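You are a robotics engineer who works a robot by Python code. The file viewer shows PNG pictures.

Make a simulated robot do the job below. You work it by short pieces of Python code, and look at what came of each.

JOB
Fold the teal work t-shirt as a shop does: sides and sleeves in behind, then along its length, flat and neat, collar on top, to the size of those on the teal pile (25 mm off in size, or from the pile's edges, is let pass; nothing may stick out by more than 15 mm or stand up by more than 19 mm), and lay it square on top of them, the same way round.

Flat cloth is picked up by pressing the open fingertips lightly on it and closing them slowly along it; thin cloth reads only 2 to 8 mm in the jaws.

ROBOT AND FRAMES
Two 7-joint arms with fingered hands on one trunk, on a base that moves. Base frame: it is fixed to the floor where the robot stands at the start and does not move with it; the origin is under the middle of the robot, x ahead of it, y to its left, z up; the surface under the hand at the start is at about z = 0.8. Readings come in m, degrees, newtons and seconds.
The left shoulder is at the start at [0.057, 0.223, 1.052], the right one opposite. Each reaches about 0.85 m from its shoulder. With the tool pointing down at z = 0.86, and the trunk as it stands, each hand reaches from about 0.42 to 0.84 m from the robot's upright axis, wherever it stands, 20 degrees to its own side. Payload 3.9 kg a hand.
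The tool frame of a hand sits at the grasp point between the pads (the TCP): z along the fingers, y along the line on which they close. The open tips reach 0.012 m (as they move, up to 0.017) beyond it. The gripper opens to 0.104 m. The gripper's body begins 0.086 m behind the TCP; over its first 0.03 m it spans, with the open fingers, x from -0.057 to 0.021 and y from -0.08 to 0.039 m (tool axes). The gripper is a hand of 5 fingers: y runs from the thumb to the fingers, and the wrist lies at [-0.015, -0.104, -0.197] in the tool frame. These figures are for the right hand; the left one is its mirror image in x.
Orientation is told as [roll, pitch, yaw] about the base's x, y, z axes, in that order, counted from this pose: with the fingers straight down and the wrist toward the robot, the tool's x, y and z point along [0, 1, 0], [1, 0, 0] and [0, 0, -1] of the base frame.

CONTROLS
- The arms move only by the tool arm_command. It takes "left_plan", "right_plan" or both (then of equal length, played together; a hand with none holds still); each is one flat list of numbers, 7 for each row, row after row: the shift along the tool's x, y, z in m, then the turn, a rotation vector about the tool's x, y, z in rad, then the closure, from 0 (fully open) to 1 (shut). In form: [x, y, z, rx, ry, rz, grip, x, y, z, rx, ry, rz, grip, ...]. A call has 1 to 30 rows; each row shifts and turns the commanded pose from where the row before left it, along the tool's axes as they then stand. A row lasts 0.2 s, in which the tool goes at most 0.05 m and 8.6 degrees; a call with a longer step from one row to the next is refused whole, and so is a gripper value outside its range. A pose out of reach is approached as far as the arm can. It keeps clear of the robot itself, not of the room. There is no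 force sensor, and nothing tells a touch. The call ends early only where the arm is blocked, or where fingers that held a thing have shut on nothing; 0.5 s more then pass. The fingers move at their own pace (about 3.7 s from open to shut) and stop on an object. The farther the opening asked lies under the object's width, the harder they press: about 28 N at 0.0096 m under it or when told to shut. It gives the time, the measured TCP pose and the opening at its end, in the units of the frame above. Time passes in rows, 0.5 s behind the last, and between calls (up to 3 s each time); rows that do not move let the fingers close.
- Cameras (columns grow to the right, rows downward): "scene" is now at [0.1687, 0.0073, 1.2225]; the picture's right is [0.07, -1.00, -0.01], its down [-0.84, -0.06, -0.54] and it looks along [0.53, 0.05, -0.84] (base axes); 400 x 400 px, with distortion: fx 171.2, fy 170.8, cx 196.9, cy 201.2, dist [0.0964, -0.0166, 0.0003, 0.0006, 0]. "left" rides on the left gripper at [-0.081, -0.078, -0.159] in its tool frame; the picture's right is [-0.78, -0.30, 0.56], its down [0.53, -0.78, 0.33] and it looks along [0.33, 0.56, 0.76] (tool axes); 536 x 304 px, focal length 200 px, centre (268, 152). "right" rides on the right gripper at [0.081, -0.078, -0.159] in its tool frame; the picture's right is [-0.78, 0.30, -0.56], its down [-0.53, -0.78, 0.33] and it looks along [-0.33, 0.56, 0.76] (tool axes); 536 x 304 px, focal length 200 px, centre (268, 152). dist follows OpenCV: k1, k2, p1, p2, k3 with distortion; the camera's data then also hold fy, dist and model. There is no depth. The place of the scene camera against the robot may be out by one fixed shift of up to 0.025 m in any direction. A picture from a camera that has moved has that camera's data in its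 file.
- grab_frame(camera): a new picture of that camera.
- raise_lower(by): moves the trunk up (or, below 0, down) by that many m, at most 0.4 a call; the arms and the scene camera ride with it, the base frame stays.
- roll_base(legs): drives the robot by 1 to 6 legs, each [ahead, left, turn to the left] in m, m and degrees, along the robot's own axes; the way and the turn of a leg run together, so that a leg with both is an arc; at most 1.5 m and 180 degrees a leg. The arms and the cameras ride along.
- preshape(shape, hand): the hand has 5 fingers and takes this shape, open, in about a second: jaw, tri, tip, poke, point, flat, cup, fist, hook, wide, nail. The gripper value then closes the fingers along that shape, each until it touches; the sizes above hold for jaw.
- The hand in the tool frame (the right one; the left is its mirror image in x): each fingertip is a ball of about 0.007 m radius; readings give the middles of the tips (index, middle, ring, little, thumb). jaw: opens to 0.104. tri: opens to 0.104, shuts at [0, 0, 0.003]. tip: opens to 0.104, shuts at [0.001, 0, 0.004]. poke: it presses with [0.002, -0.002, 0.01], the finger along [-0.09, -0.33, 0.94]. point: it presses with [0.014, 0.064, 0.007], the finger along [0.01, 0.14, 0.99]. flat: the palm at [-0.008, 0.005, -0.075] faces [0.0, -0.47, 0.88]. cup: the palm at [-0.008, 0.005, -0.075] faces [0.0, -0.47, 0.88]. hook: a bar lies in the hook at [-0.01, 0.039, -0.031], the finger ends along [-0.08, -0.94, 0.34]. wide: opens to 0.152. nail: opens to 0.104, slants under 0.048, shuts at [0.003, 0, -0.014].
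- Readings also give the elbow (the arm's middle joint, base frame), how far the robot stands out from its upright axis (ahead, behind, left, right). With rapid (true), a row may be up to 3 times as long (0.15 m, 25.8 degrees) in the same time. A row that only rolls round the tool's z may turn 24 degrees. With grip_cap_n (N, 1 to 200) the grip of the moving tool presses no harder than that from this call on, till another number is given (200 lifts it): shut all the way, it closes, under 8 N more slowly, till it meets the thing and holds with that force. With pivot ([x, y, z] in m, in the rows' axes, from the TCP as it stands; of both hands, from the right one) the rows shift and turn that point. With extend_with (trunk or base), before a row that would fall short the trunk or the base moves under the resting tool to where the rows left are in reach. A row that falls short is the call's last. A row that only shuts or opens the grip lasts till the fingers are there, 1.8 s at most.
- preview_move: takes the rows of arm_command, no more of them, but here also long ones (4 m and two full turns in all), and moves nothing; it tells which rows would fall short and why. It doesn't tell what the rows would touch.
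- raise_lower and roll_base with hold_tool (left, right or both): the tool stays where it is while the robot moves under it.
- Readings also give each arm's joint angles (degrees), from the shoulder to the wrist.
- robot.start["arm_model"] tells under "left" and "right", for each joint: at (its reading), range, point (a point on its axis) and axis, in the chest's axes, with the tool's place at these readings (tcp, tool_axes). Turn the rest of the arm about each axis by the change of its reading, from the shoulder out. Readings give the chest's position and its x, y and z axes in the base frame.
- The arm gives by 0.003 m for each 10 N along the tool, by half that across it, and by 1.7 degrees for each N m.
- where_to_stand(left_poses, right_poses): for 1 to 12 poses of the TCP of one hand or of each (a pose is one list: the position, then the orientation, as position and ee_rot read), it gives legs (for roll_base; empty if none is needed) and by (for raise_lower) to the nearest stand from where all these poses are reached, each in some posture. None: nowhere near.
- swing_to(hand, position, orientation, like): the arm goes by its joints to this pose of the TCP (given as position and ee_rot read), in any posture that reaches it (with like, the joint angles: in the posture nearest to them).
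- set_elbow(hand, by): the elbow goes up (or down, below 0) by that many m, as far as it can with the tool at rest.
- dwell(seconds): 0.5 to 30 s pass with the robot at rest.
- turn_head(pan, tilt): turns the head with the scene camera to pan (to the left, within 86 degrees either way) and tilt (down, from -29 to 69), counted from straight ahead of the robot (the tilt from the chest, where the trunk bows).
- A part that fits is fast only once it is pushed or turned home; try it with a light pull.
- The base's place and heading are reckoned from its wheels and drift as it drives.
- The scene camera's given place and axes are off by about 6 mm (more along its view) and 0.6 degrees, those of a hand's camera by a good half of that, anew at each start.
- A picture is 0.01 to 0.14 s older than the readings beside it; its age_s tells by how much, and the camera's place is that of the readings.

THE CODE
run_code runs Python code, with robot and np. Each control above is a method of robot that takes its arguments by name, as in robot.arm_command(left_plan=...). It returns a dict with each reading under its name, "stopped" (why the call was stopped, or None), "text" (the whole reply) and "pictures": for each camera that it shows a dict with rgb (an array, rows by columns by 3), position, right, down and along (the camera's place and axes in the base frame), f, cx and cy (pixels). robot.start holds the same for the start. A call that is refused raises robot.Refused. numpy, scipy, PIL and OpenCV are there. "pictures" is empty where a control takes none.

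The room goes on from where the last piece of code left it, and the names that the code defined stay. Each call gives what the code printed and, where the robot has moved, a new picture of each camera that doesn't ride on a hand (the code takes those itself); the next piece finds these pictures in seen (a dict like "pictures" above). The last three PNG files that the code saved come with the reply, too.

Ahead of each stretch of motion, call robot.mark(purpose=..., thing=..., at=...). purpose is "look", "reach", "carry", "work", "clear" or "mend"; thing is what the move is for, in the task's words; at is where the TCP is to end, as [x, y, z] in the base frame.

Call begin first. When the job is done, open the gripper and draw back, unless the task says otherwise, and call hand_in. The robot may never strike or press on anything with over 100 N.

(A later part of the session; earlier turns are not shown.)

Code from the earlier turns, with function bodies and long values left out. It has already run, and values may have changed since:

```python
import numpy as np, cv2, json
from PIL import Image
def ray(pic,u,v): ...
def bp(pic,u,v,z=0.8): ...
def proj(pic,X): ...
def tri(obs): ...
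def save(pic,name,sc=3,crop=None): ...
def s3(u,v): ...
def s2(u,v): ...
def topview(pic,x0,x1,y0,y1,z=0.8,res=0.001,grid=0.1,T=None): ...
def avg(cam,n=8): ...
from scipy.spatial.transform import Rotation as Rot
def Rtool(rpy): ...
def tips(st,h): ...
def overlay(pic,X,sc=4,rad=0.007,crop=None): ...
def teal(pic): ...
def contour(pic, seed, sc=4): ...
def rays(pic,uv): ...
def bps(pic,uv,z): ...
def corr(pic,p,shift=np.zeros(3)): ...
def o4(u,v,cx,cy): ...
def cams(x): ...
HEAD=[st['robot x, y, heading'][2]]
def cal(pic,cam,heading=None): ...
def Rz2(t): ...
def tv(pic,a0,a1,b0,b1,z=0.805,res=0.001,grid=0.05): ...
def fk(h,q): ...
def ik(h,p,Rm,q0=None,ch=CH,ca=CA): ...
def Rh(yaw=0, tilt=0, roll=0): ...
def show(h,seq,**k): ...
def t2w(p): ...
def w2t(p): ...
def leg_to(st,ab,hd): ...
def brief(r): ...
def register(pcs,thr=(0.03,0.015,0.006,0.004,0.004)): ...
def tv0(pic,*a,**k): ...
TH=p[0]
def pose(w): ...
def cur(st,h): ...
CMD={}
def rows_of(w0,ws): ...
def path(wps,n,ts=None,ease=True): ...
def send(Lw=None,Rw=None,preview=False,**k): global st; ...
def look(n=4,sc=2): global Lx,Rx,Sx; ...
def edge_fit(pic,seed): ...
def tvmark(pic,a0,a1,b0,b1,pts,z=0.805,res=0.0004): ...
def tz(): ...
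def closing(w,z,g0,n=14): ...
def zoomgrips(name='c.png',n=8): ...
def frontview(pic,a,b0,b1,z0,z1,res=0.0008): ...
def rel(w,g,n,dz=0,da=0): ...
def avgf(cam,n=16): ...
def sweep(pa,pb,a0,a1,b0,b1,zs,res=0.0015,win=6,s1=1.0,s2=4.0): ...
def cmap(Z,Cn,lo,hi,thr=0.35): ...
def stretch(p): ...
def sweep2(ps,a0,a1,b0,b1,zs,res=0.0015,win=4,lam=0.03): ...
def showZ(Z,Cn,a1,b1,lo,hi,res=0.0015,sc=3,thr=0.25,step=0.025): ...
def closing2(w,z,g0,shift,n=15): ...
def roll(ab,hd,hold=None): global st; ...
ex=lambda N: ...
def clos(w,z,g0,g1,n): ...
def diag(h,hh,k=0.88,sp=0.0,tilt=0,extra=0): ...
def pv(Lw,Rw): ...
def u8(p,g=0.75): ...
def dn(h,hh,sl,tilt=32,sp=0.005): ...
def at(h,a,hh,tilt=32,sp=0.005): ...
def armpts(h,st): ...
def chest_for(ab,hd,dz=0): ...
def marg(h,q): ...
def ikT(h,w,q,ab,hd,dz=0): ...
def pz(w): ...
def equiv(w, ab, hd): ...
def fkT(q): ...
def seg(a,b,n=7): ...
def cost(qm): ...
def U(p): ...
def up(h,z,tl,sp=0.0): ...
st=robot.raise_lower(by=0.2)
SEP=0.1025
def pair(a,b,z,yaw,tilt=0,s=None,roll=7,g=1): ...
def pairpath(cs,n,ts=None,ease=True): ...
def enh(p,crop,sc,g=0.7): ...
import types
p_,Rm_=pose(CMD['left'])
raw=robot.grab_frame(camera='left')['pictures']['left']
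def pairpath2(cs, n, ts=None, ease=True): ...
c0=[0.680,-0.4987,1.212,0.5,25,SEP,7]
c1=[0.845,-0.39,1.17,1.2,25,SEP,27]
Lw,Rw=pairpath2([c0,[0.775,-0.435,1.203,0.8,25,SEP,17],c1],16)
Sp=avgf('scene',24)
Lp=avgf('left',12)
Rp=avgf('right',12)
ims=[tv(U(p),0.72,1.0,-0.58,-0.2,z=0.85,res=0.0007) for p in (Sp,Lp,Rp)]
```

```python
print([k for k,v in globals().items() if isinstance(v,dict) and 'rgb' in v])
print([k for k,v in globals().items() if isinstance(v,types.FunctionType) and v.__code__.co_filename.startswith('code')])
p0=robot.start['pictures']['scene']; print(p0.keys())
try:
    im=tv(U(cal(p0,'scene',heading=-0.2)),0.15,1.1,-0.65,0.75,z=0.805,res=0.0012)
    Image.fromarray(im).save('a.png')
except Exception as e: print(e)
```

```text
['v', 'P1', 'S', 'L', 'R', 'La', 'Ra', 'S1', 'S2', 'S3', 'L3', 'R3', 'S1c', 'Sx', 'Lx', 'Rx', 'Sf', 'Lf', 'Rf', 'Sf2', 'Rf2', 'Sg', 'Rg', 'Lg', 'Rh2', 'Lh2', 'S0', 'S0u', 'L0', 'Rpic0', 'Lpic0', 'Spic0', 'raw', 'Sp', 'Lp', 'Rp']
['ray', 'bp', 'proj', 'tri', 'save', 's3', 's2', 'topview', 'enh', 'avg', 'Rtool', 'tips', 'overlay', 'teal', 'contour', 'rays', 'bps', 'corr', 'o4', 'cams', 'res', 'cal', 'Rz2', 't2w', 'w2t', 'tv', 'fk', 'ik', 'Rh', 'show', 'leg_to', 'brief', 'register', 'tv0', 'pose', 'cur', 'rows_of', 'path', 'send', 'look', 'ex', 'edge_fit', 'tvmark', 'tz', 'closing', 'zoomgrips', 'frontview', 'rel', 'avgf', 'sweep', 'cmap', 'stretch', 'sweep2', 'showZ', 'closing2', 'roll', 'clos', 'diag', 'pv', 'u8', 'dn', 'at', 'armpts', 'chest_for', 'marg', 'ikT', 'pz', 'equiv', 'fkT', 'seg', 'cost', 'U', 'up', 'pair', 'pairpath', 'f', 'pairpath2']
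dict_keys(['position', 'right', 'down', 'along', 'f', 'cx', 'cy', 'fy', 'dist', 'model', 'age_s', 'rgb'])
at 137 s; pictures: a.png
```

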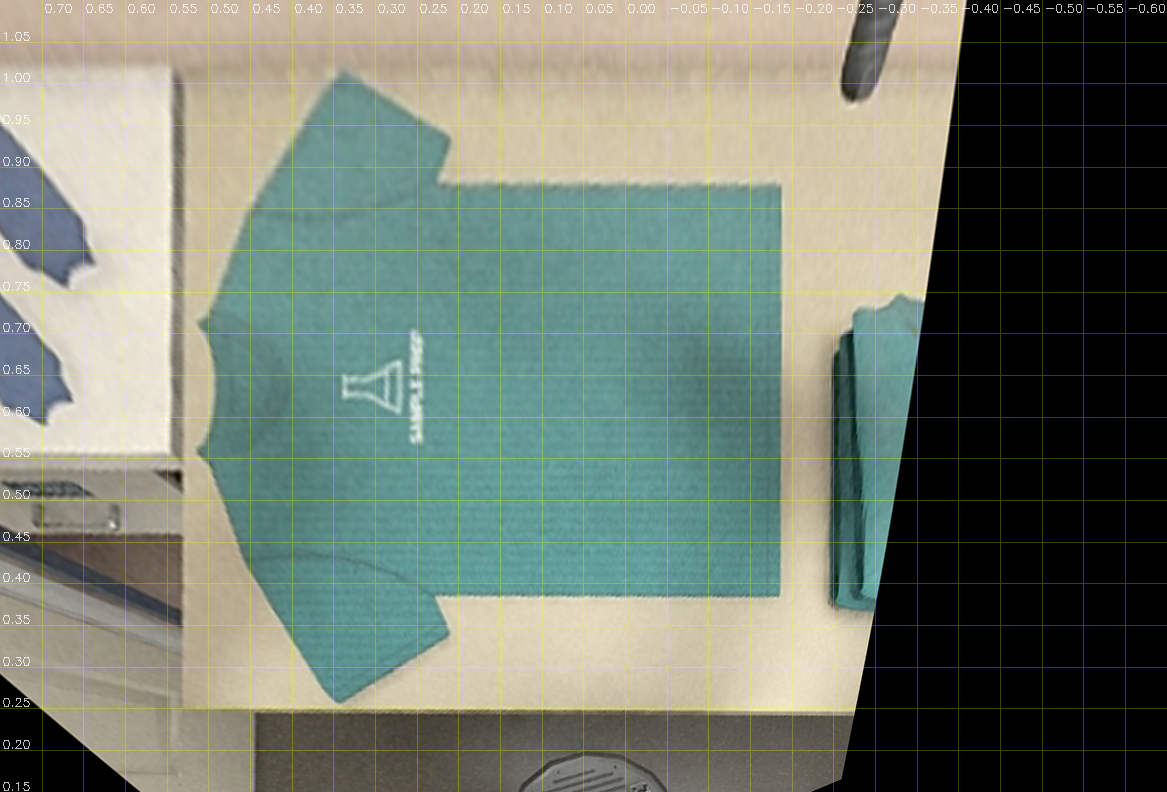

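```python
qL=np.array(st['left_joint angles']); qR=np.array(st['right_joint angles'])
def chestnow(ab):
    # present chest pose, base put at ab (heading 0)
    x,y,h=st['robot x, y, heading']; Rz=Rot.from_euler('z',-h,degrees=True).as_matrix()
    return np.r_[ab,0]+Rz@(np.array(st['chest position'])-[x,y,0]), Rz@np.array(st['chest axes']).T
for mode in ('now','low'):
  ch,ca=chestnow([0,0]) if mode=='now' else chest_for([0,0],0,0)
  for tilt in (-15,0,10):
    q=qL.copy(); s_=''
    for a_,z_,t_ in [(0.7,1.2,25),(0.52,1.2,15),(0.48,1.05,5),(0.46,0.86,tilt),(0.55,0.85,tilt),(0.65,0.85,tilt),(0.72,0.85,tilt),(0.78,0.85,tilt)]:
        w=pair(a_,0,z_,0,t_,SEP,27)[0]
        q,e,el=ik('left',np.array(w[:3]),Rh(*w[3:6]),q,ch,ca); s_+=f' | {a_},{z_}: e{e:.0f} m{marg("left",q).min():.0f}@{marg("left",q).argmin()}'
    print(mode,tilt,s_)
```

```text
now -15  | 0.7,1.2: e0 m56@1 | 0.52,1.2: e0 m33@3 | 0.48,1.05: e0 m21@3 | 0.46,0.86: e0 m32@3 | 0.55,0.85: e0 m54@3 | 0.65,0.85: e0 m47@1 | 0.72,0.85: e9 m5@3 | 0.78,0.85: e58 m5@3
now 0  | 0.7,1.2: e0 m56@1 | 0.52,1.2: e0 m33@3 | 0.48,1.05: e0 m21@3 | 0.46,0.86: e0 m23@3 | 0.55,0.85: e0 m44@3 | 0.65,0.85: e0 m54@1 | 0.72,0.85: e0 m41@1 | 0.78,0.85: e24 m5@3
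now 10  | 0.7,1.2: e0 m56@1 | 0.52,1.2: e0 m33@3 | 0.48,1.05: e0 m21@3 | 0.46,0.86: e0 m20@3 | 0.55,0.85: e0 m39@3 | 0.65,0.85: e0 m58@1 | 0.72,0.85: e0 m46@1 | 0.78,0.85: e4 m5@3
low -15  | 0.7,1.2: e0 m51@0 | 0.52,1.2: e0 m39@5 | 0.48,1.05: e0 m22@3 | 0.46,0.86: e0 m23@3 | 0.55,0.85: e0 m44@3 | 0.65,0.85: e0 m52@5 | 0.72,0.85: e0 m38@3 | 0.78,0.85: e28 m5@3
low 0  | 0.7,1.2: e0 m51@0 | 0.52,1.2: e0 m39@5 | 0.48,1.05: e0 m22@3 | 0.46,0.86: e0 m13@3 | 0.55,0.85: e0 m33@3 | 0.65,0.85: e0 m58@3 | 0.72,0.85: e0 m50@1 | 0.78,0.85: e0 m28@3
low 10  | 0.7,1.2: e0 m51@0 | 0.52,1.2: e0 m39@5 | 0.48,1.05: e0 m22@3 | 0.46,0.86: e0 m8@3 | 0.55,0.85: e0 m27@3 | 0.65,0.85: e0 m51@3 | 0.72,0.85: e0 m54@1 | 0.78,0.85: e0 m42@1
at 137 s; pictures: none, as the robot has not moved
```

```python
BC=0.14
x,y,h=st['robot x, y, heading']; b0_=w2t(np.array([x,y,0.]))[:2]; print(b0_,h-TH)
robot.mark(purpose='mend',thing='teal t-shirt, flaps swung out: to the free table',at=t2w([0.445,BC,1.17]).tolist())
tb=np.array([-0.34,BC+0.008])
l1=np.array([-0.05,0.28]); l2=tb-b0_-l1
st=robot.roll_base(legs=[[float(l1[0]),float(l1[1]),0.0],[float(l2[0]),float(l2[1]),0.0]]); CMD.clear(); brief(st); HEAD[0]=st['robot x, y, heading'][2]
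for h in('left','right'): CMD[h]=cur(st,h)
look()
Image.fromarray(tv(Sx,0.0,1.1,-0.7,0.7,z=0.80,res=0.0012)).save('c.png')
```

```text
[ 0.05438595 -0.38460314] -0.03596523613782665
t 142.2 stopped None base [-0.2844, 0.2353, -15.5] chest [-0.2956, 0.2389, 1.1522]
  left [0.4409 0.2551 1.1691] [-27.1, -24.8, np.float64(1.8)] gap 0.0036 q [104.0, 17.5, -84.8, 41.4, 87.2, -36.3, 30.2]
  right [0.4483 0.0504 1.1695] [26.8, -24.9, np.float64(2.0)] gap 0.004 q [99.1, 15.0, -67.5, 36.1, 80.1, -41.8, 19.6]
at 143 s; pictures: scene, a.png, b.png, c.png
```

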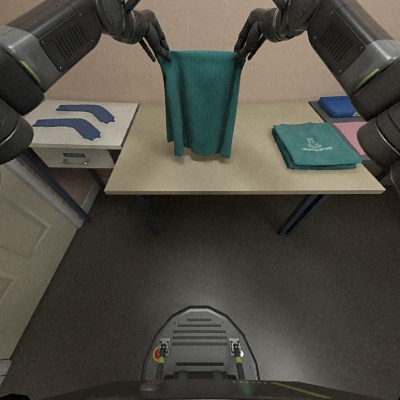

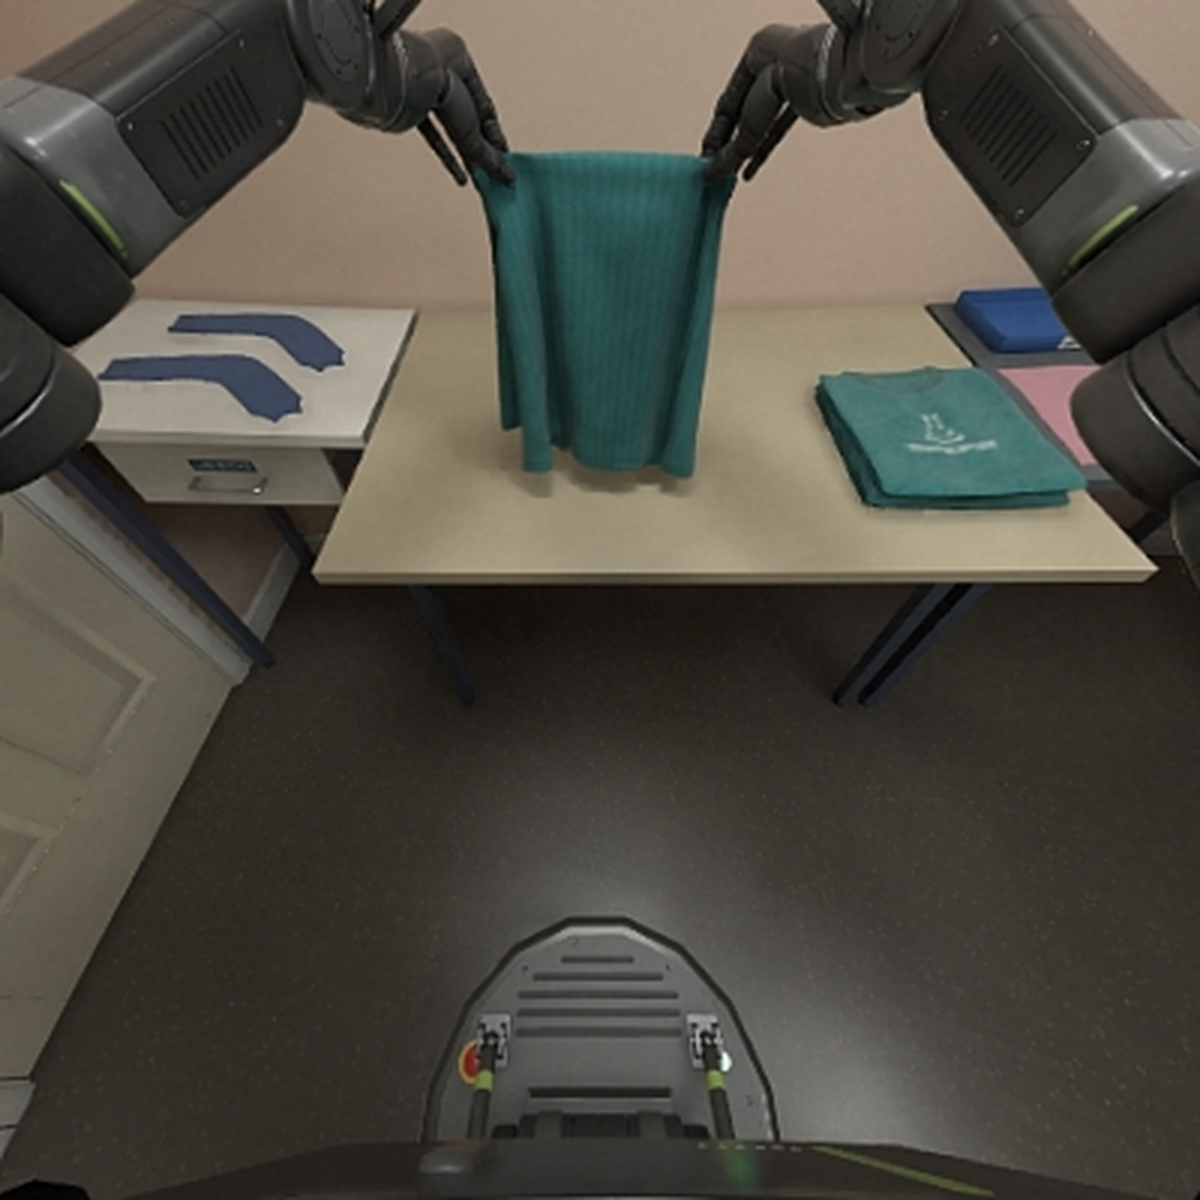

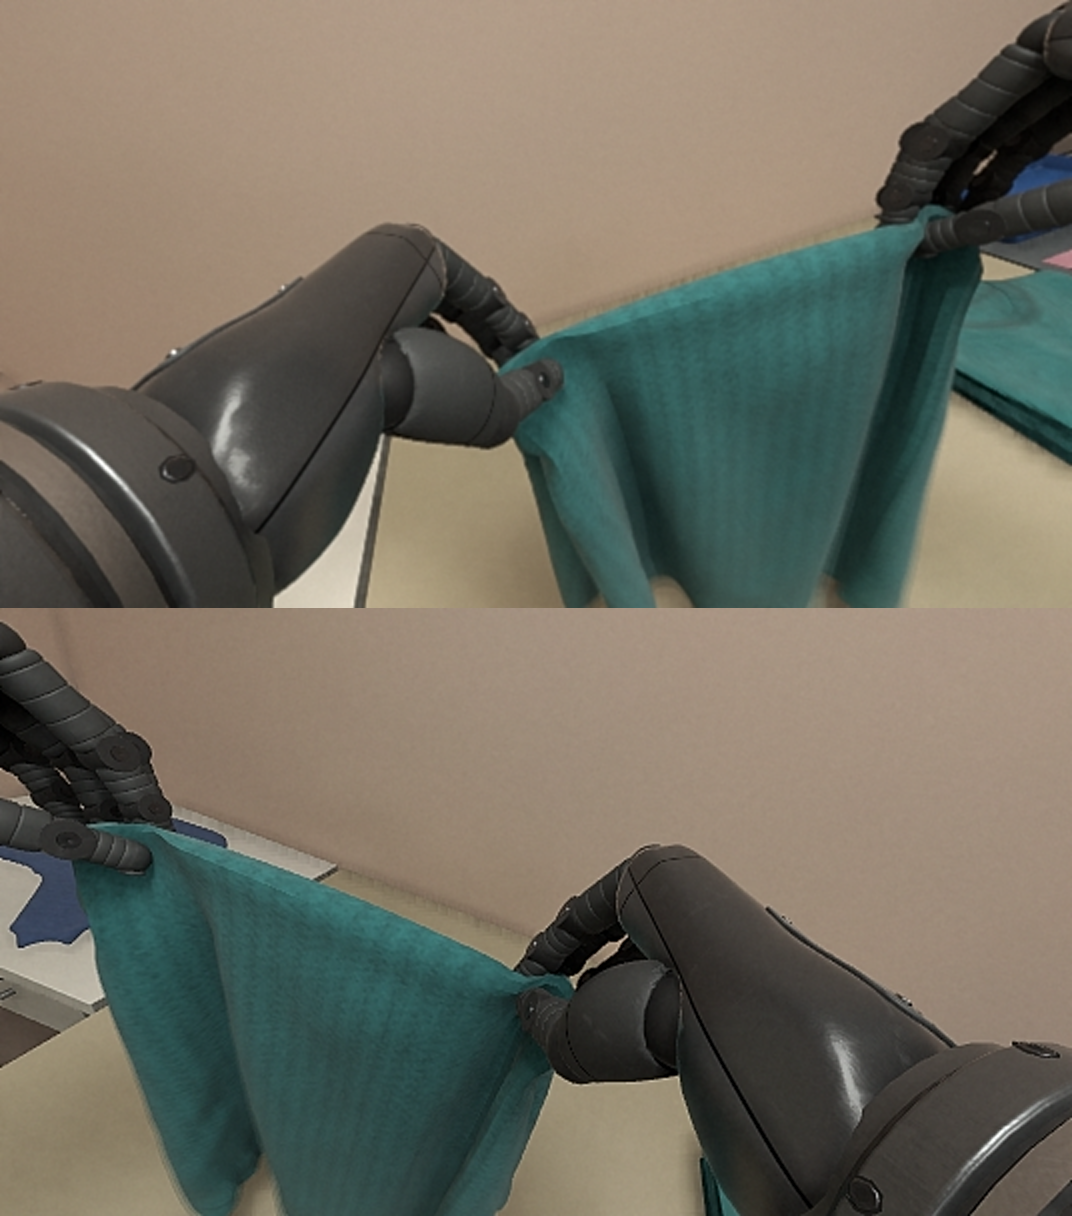

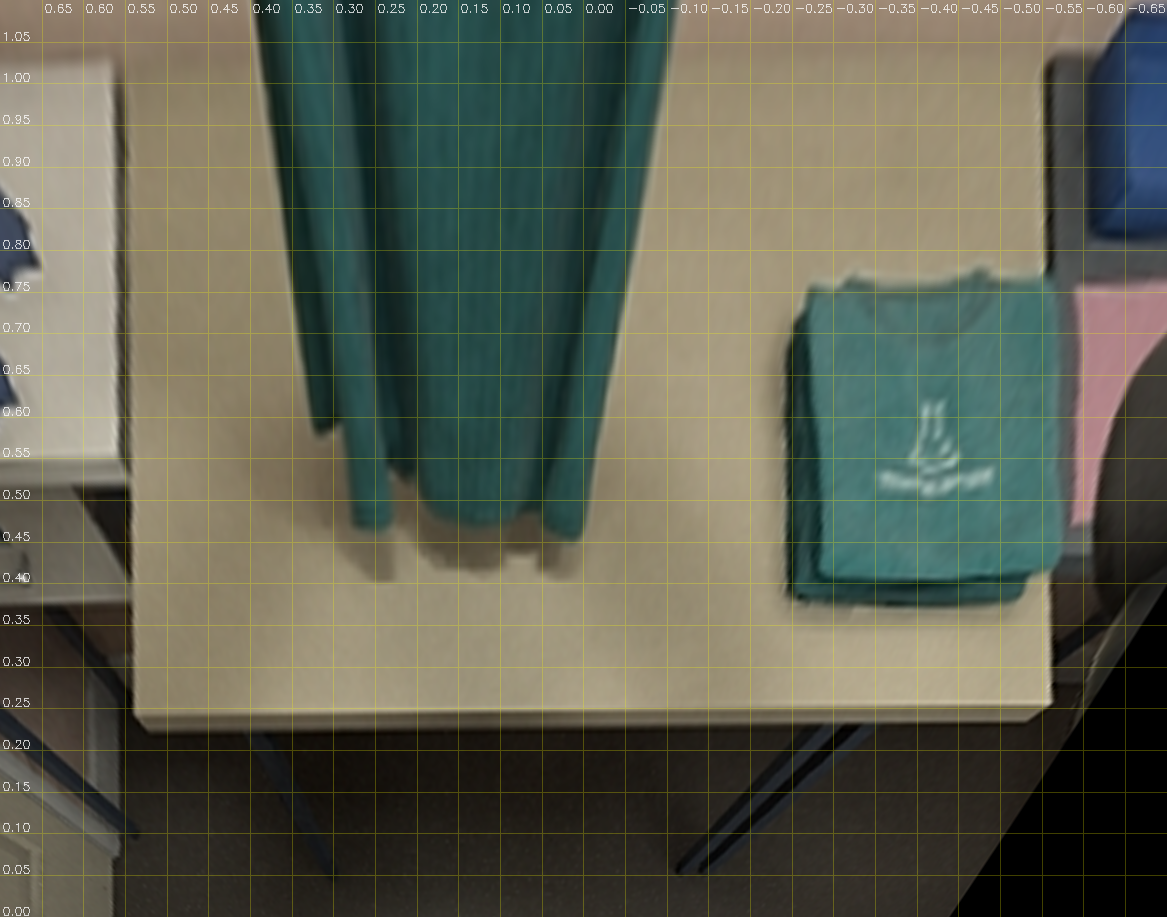

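```python
def cc():
    l,r=CMD['left'],CMD['right']; m=(l+r)/2
    return [m[0],m[1],m[2],np.degrees(np.arctan2(-(l[0]-r[0]),l[1]-r[1])),m[4],np.hypot(*(l-r)[:2])/2,(r[5]-l[5])/2]
c0=cc(); print(np.round(c0,3))
cs=[c0,[0.27,0.145,1.17,1.0,17,SEP,27],[0.145,0.14,1.10,0.5,8,SEP,27],[0.125,0.14,0.97,0.5,-3,SEP,27],[0.165,0.14,0.85,0.5,-12,SEP,27]]
Lw,Rw=pairpath2(cs,25)
t_=pv(Lw,Rw); print(t_)
if t_.startswith('every'):
    robot.mark(purpose='mend',thing='teal t-shirt: hang it before the table edge',at=t2w(cs[-1][:3]).tolist())
    send(Lw,Rw); look()
```

```text
[ 0.445  0.153  1.169  2.048 24.85   0.102 26.95 ]
every row is in reach
t 150.5 stopped None base [-0.2844, 0.2353, -15.5] chest [-0.2972, 0.2392, 1.1522]
  left [0.1636 0.2416 0.8492] [-26.9, 12.0, np.float64(0.7)] gap 0.0036 q [88.8, 42.9, -104.5, 101.5, 65.5, -41.8, 81.3]
  right [0.165  0.0383 0.8495] [26.9, 11.8, np.float64(0.6)] gap 0.0042 q [74.0, 47.6, -84.7, 102.3, 63.5, -50.7, 71.4]
at 151 s; pictures: scene, a.png, b.png
```

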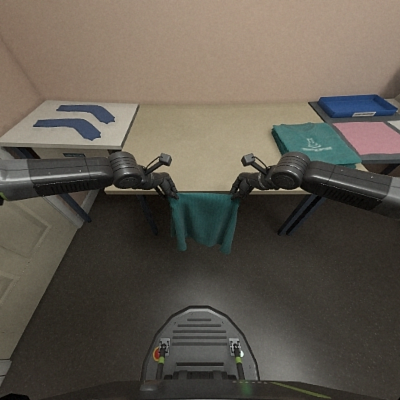

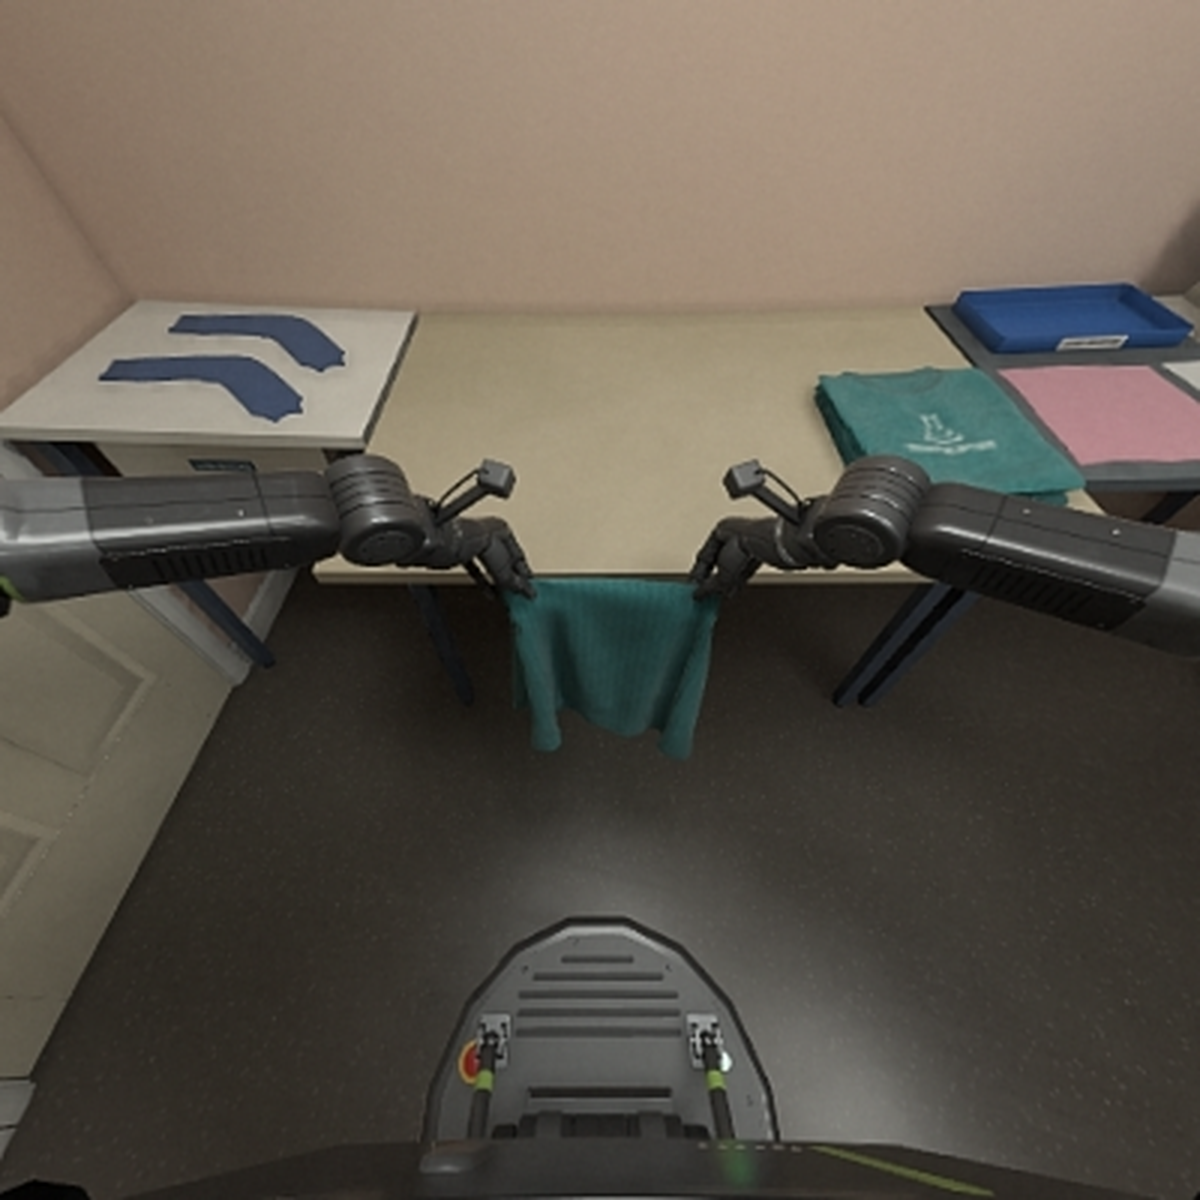

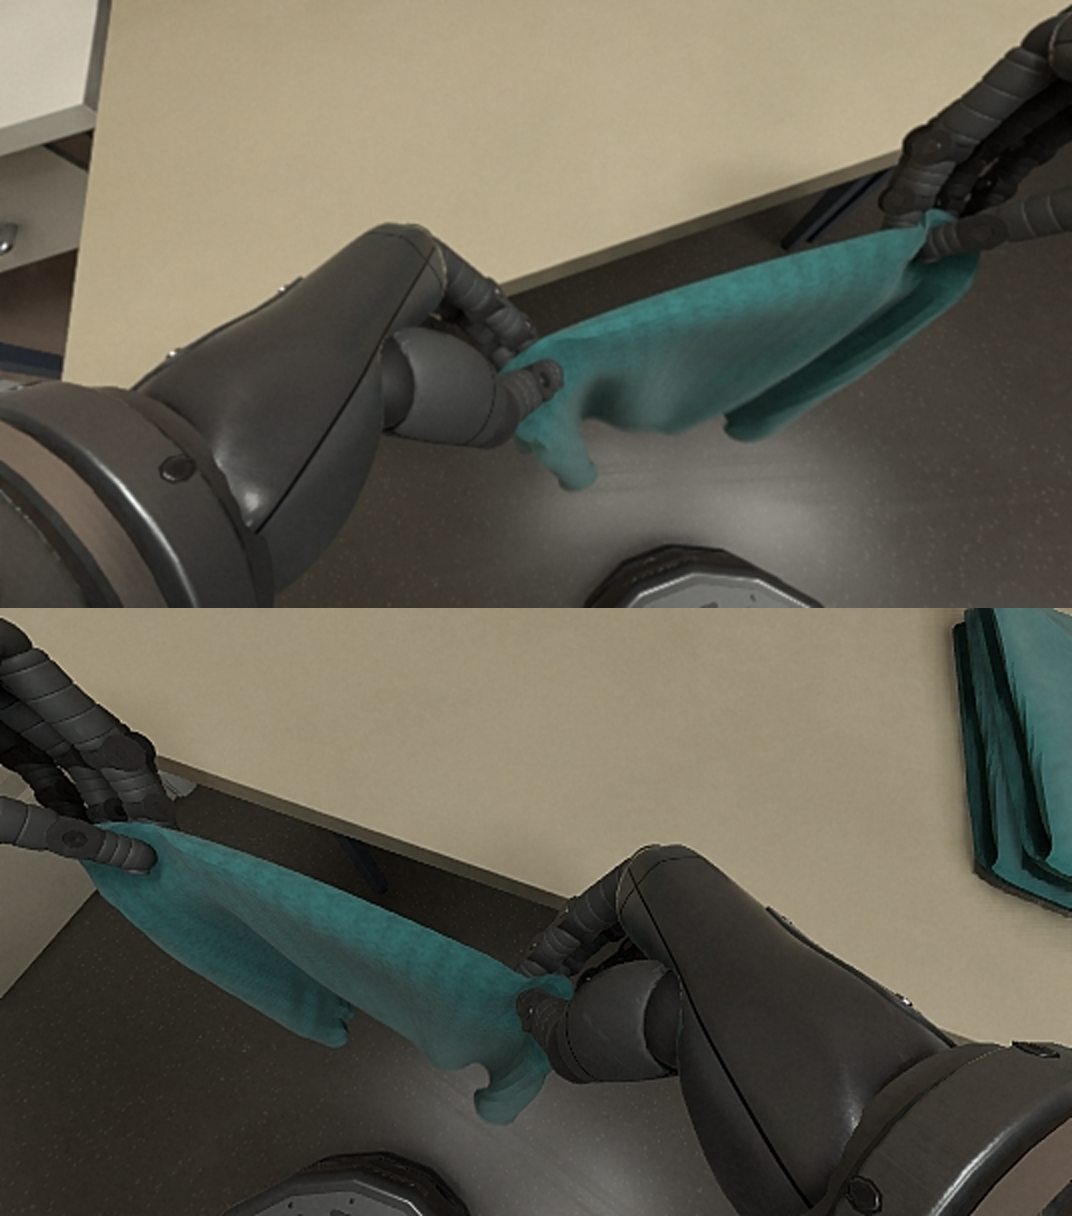

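```python
c0=cc()
cs=[c0,[0.24,0.14,0.842,0.5,-13,SEP,27],[0.30,0.14,0.838,0.5,-10,SEP,27],[0.365,0.14,0.836,0.5,-3,SEP,27]]
Lw,Rw=pairpath2(cs,18)
t_=pv(Lw,Rw); print(t_)
if t_.startswith('every'):
    robot.mark(purpose='mend',thing='teal t-shirt: draw it flat over the table edge',at=t2w(cs[-1][:3]).tolist())
    send(Lw,Rw); look()
    Sp=avgf('scene',12); Image.fromarray(enh(Sp,(140,140,270,260),9)).save('a.png')
```

```text
every row is in reach
t 155.6 stopped None base [-0.2844, 0.2353, -15.5] chest [-0.2963, 0.239, 1.1529]
  left [0.3632 0.2421 0.8352] [-26.8, 3.3, np.float64(0.3)] gap 0.0036 q [80.3, 16.8, -91.1, 41.6, 94.0, -36.2, 29.6]
  right [0.3649 0.0378 0.8356] [27.0, 3.3, np.float64(0.6)] gap 0.0042 q [75.1, 20.1, -76.6, 43.5, 83.4, -41.4, 27.5]
at 157 s; pictures: scene, b.png, a.png
```

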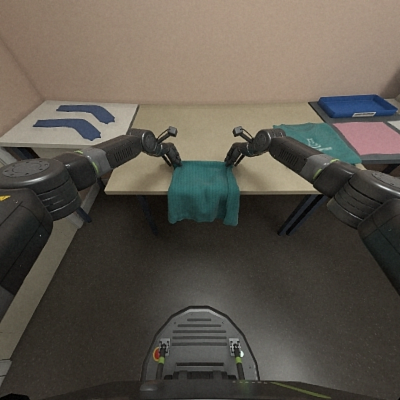

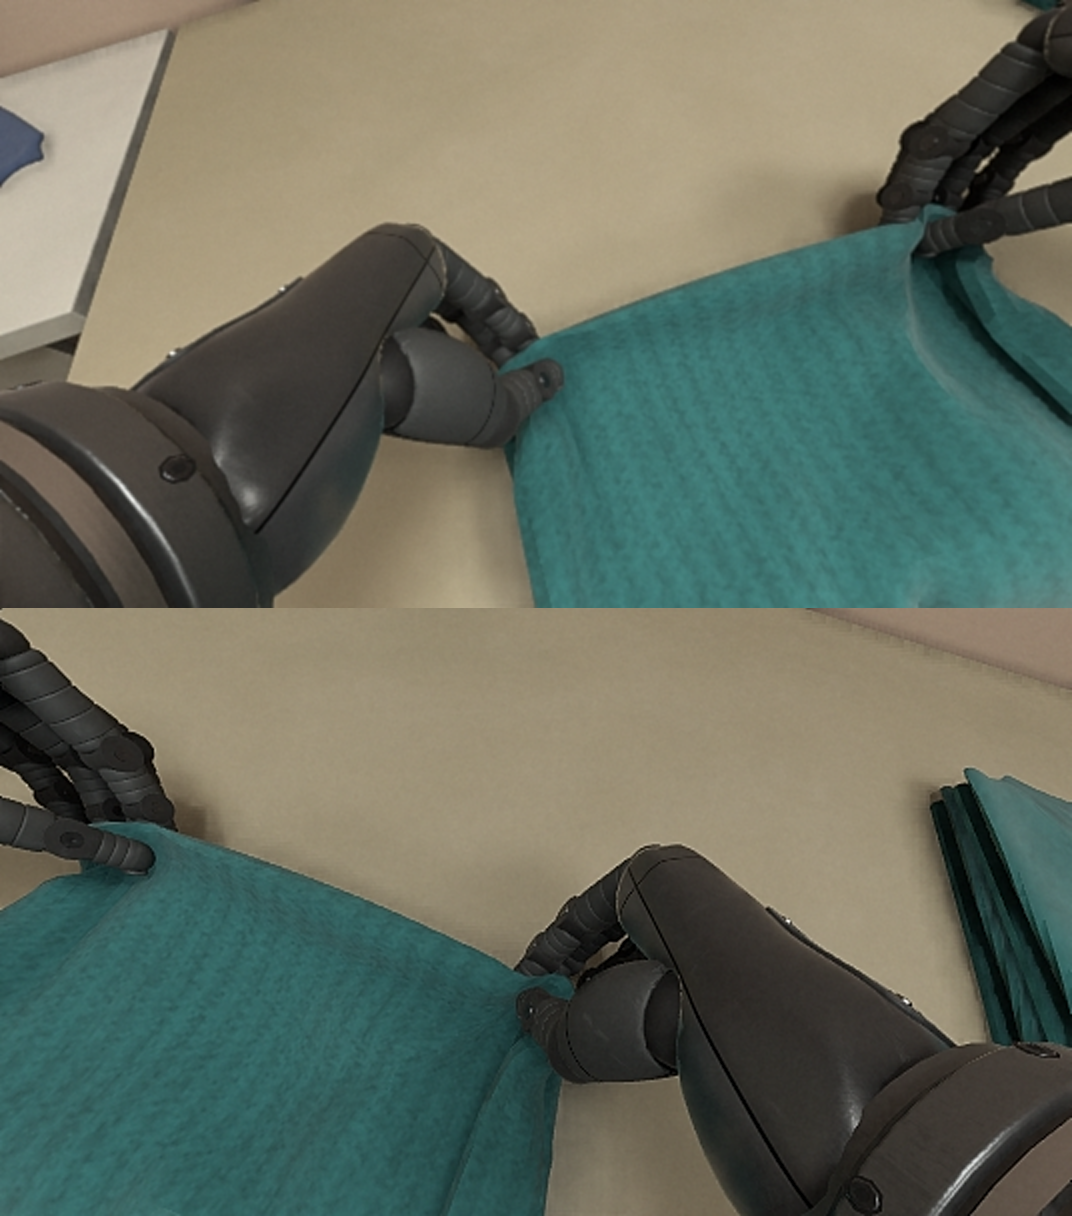

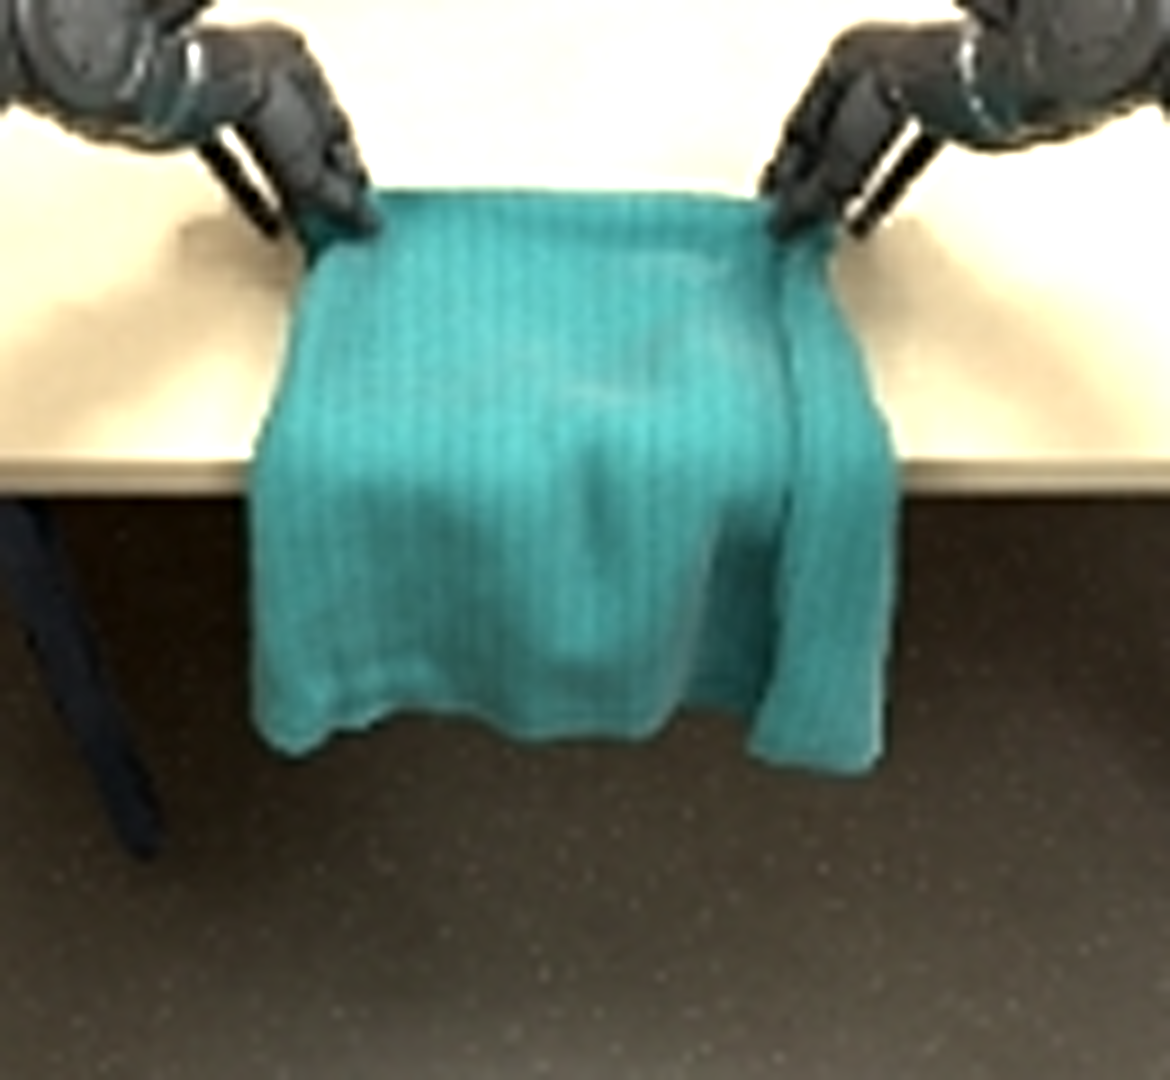

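```python
Lp=avgf('left',12); Rp=avgf('right',12)
ims=[tv(U(p),0.15,0.45,-0.08,0.36,z=0.82,res=0.0006) for p in (Sp,Lp,Rp)]
Image.fromarray(np.vstack(ims)).save('a.png')
Image.fromarray(frontview(U(Sp),0.22,-0.08,0.36,0.55,0.87,res=0.0006)).save('b.png')
```

```text
at 157 s; pictures: a.png, b.png
```

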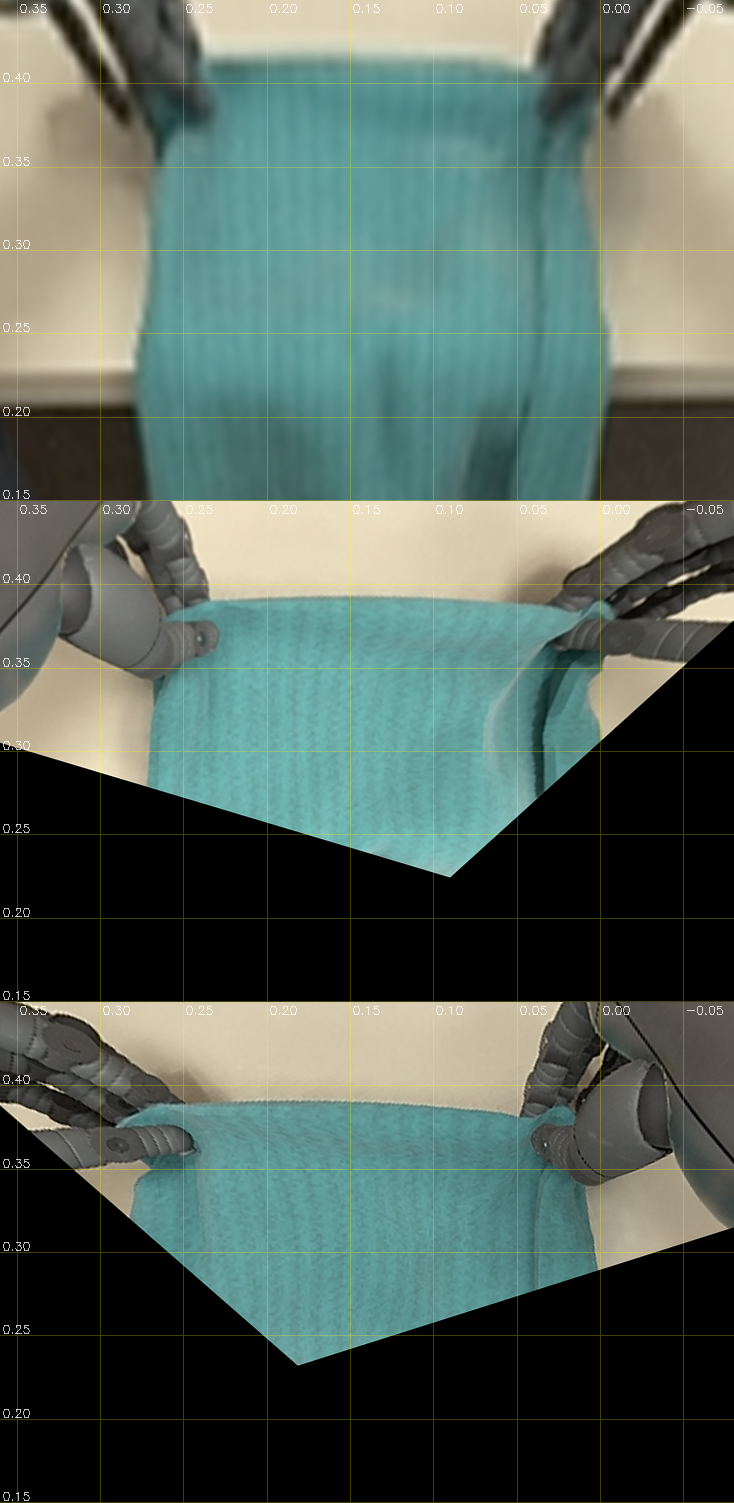

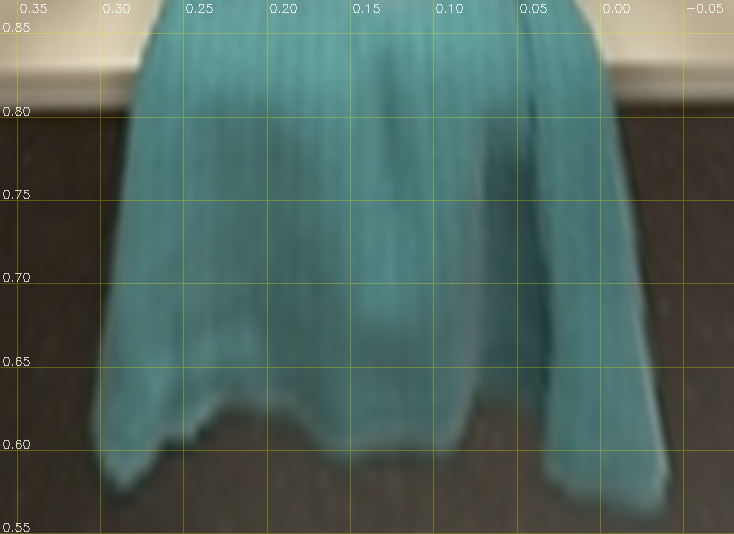

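```python
robot.mark(purpose='mend',thing='teal t-shirt: draw it wholly onto the table',at=t2w([0.575,0.14,0.836]).tolist())
roll([-0.13,0.14],0.5)
look()
Sp=avgf('scene',12); Image.fromarray(enh(Sp,(130,150,280,280),8)).save('a.png')
Image.fromarray(tv(U(Sp),0.2,0.7,-0.12,0.4,z=0.815,res=0.0006)).save('c.png')
```

```text
t 159.3 stopped None base [-0.0837, 0.1696, -15.9] chest [-0.0882, 0.171, 1.1529]
  left [0.5824 0.2331 0.835 ] [-26.8, 3.3, np.float64(0.1)] gap 0.0036 q [80.4, 16.8, -91.2, 41.6, 94.0, -36.2, 29.7]
  right [0.5834 0.0287 0.8349] [27.0, 3.3, np.float64(0.3)] gap 0.0042 q [75.1, 20.0, -76.5, 43.4, 83.4, -41.4, 27.3]
at 159 s; pictures: scene, b.png, a.png, c.png
```

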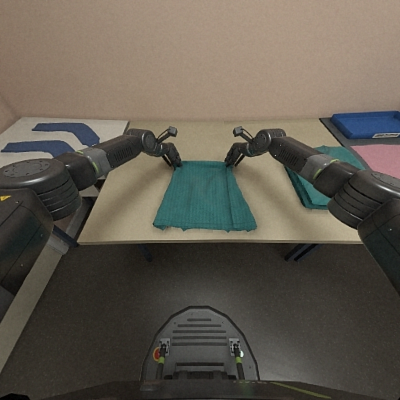

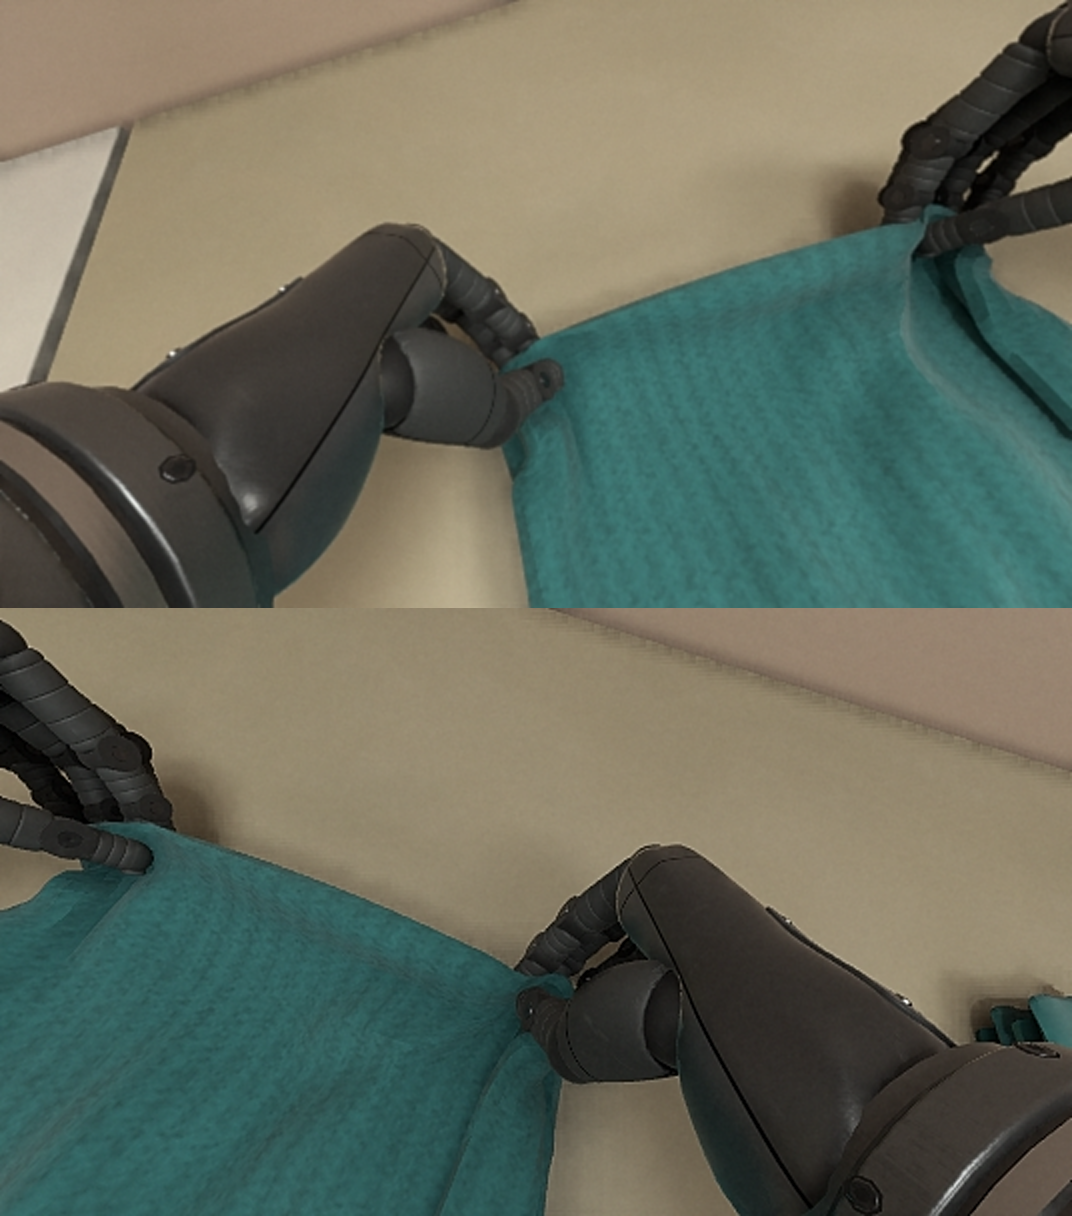

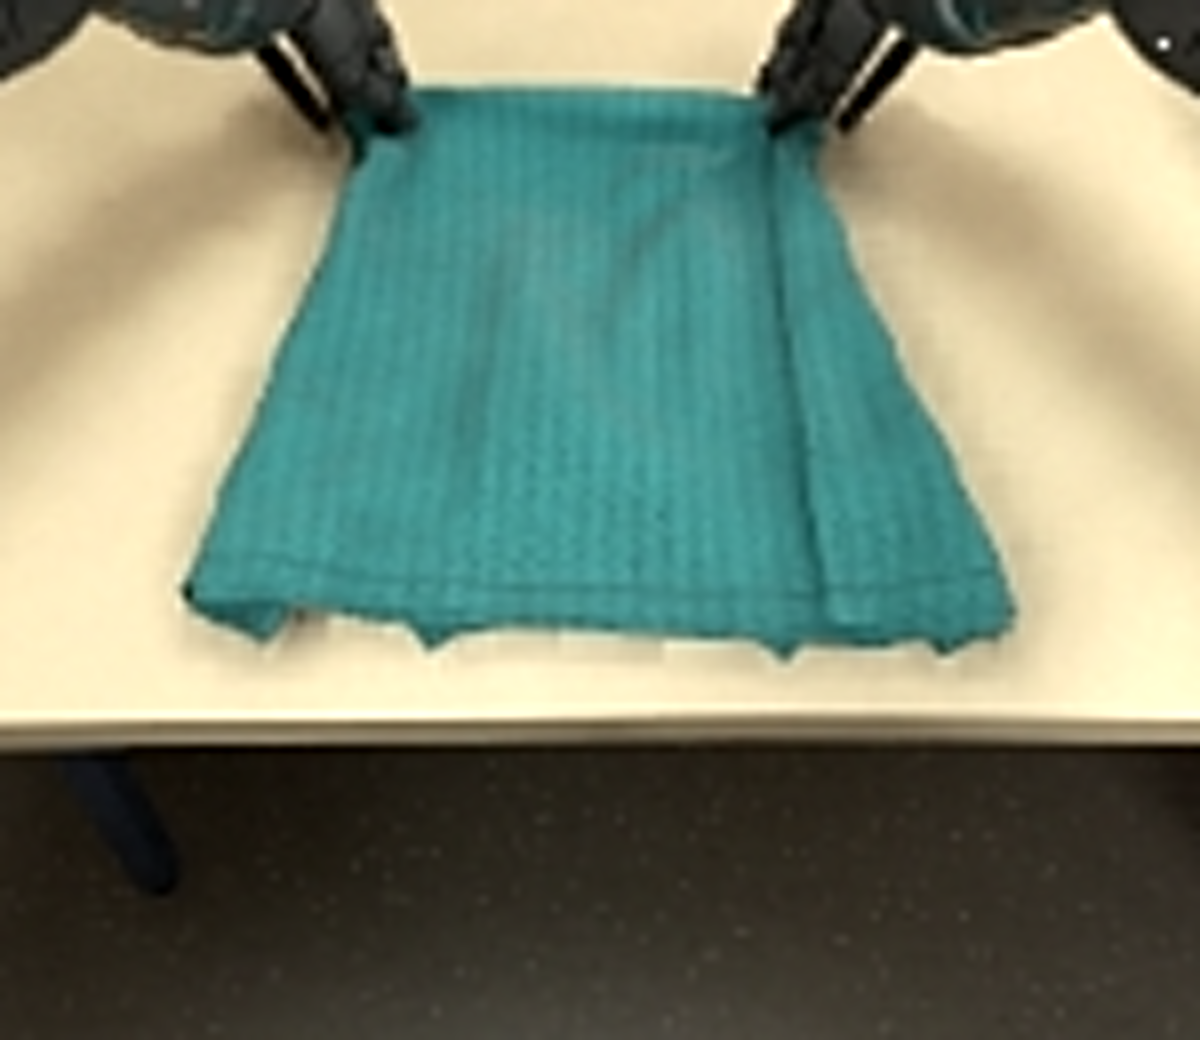

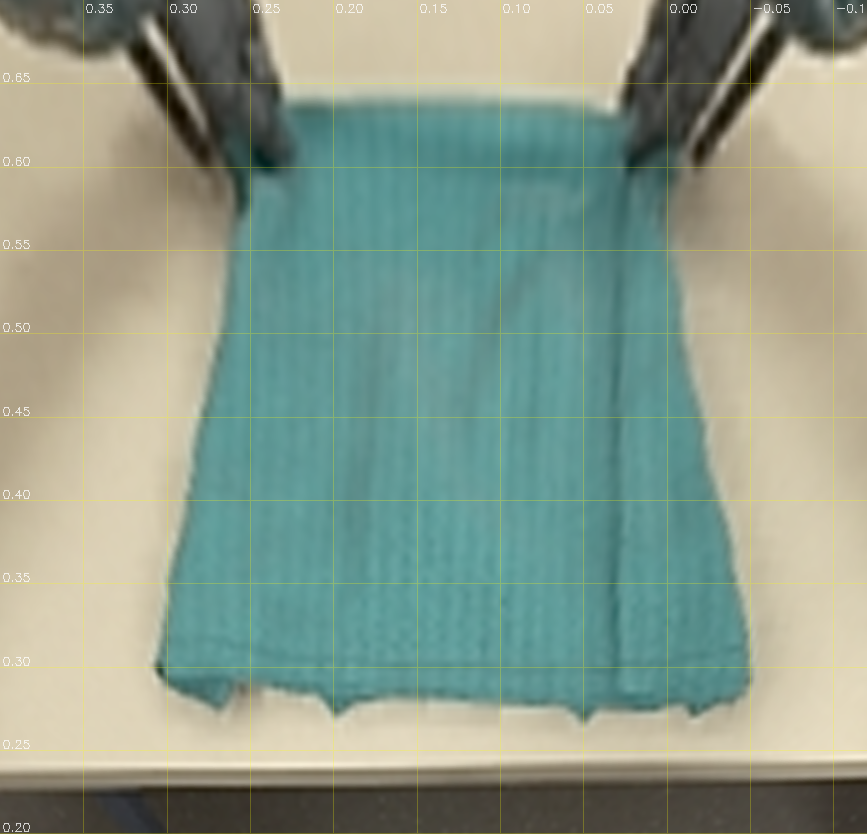

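```python
wl,wr=CMD['left'].copy(),CMD['right'].copy()
def relp(w,g,n,dz): return np.array([np.r_[w[:2],w[2]+dz*(i+1)/n,w[3:6],1+(g-1)*min(1,(i+1)/2)] for i in range(n)])
L1=relp(wl,0.6,7,0.006); R1=relp(wr,0.6,7,0.006)
hl=[0.30,0.275,0.875,0,5,-10,0.6]; hr=[0.30,-0.02,0.875,0,5,10,0.6]
L2=path([L1[-1],[0.575,0.24,0.88,0,-3,-25,0.6],[0.46,0.26,0.905,0,0,-17,0.6],hl],16); R2=path([R1[-1],[0.575,0.022,0.88,0,-3,25,0.6],[0.46,0.0,0.905,0,0,17,0.6],hr],16)
Lw=np.vstack([L1,L2]); Rw=np.vstack([R1,R2])
print(pv(Lw,Rw))
ch,ca=chestnow(w2t(np.r_[st['robot x, y, heading'][:2],0])[:2])
for h,ws in(('left',Lw),('right',Rw)):
    q=np.array(st[h+'_joint angles'])
    for w in ws[7::3]:
        q,e,el=ik(h,np.array(w[:3]),Rh(*w[3:6]),q,ch,ca)
    print(h,q.round(),marg(h,q).round(),el.round(2))
```

```text
every row is in reach
left [ 66.  53. -80. 132.  30. -74.  85.] [104.  76.  67.  12. 134.  41.  87.] [0.09 0.61 1.06]
right [ 63.  58. -76. 132.  31. -71.  81.] [107.  81.  71.  12. 133.  44.  91.] [ 0.07 -0.35  1.06]
at 159 s; pictures: scene
```

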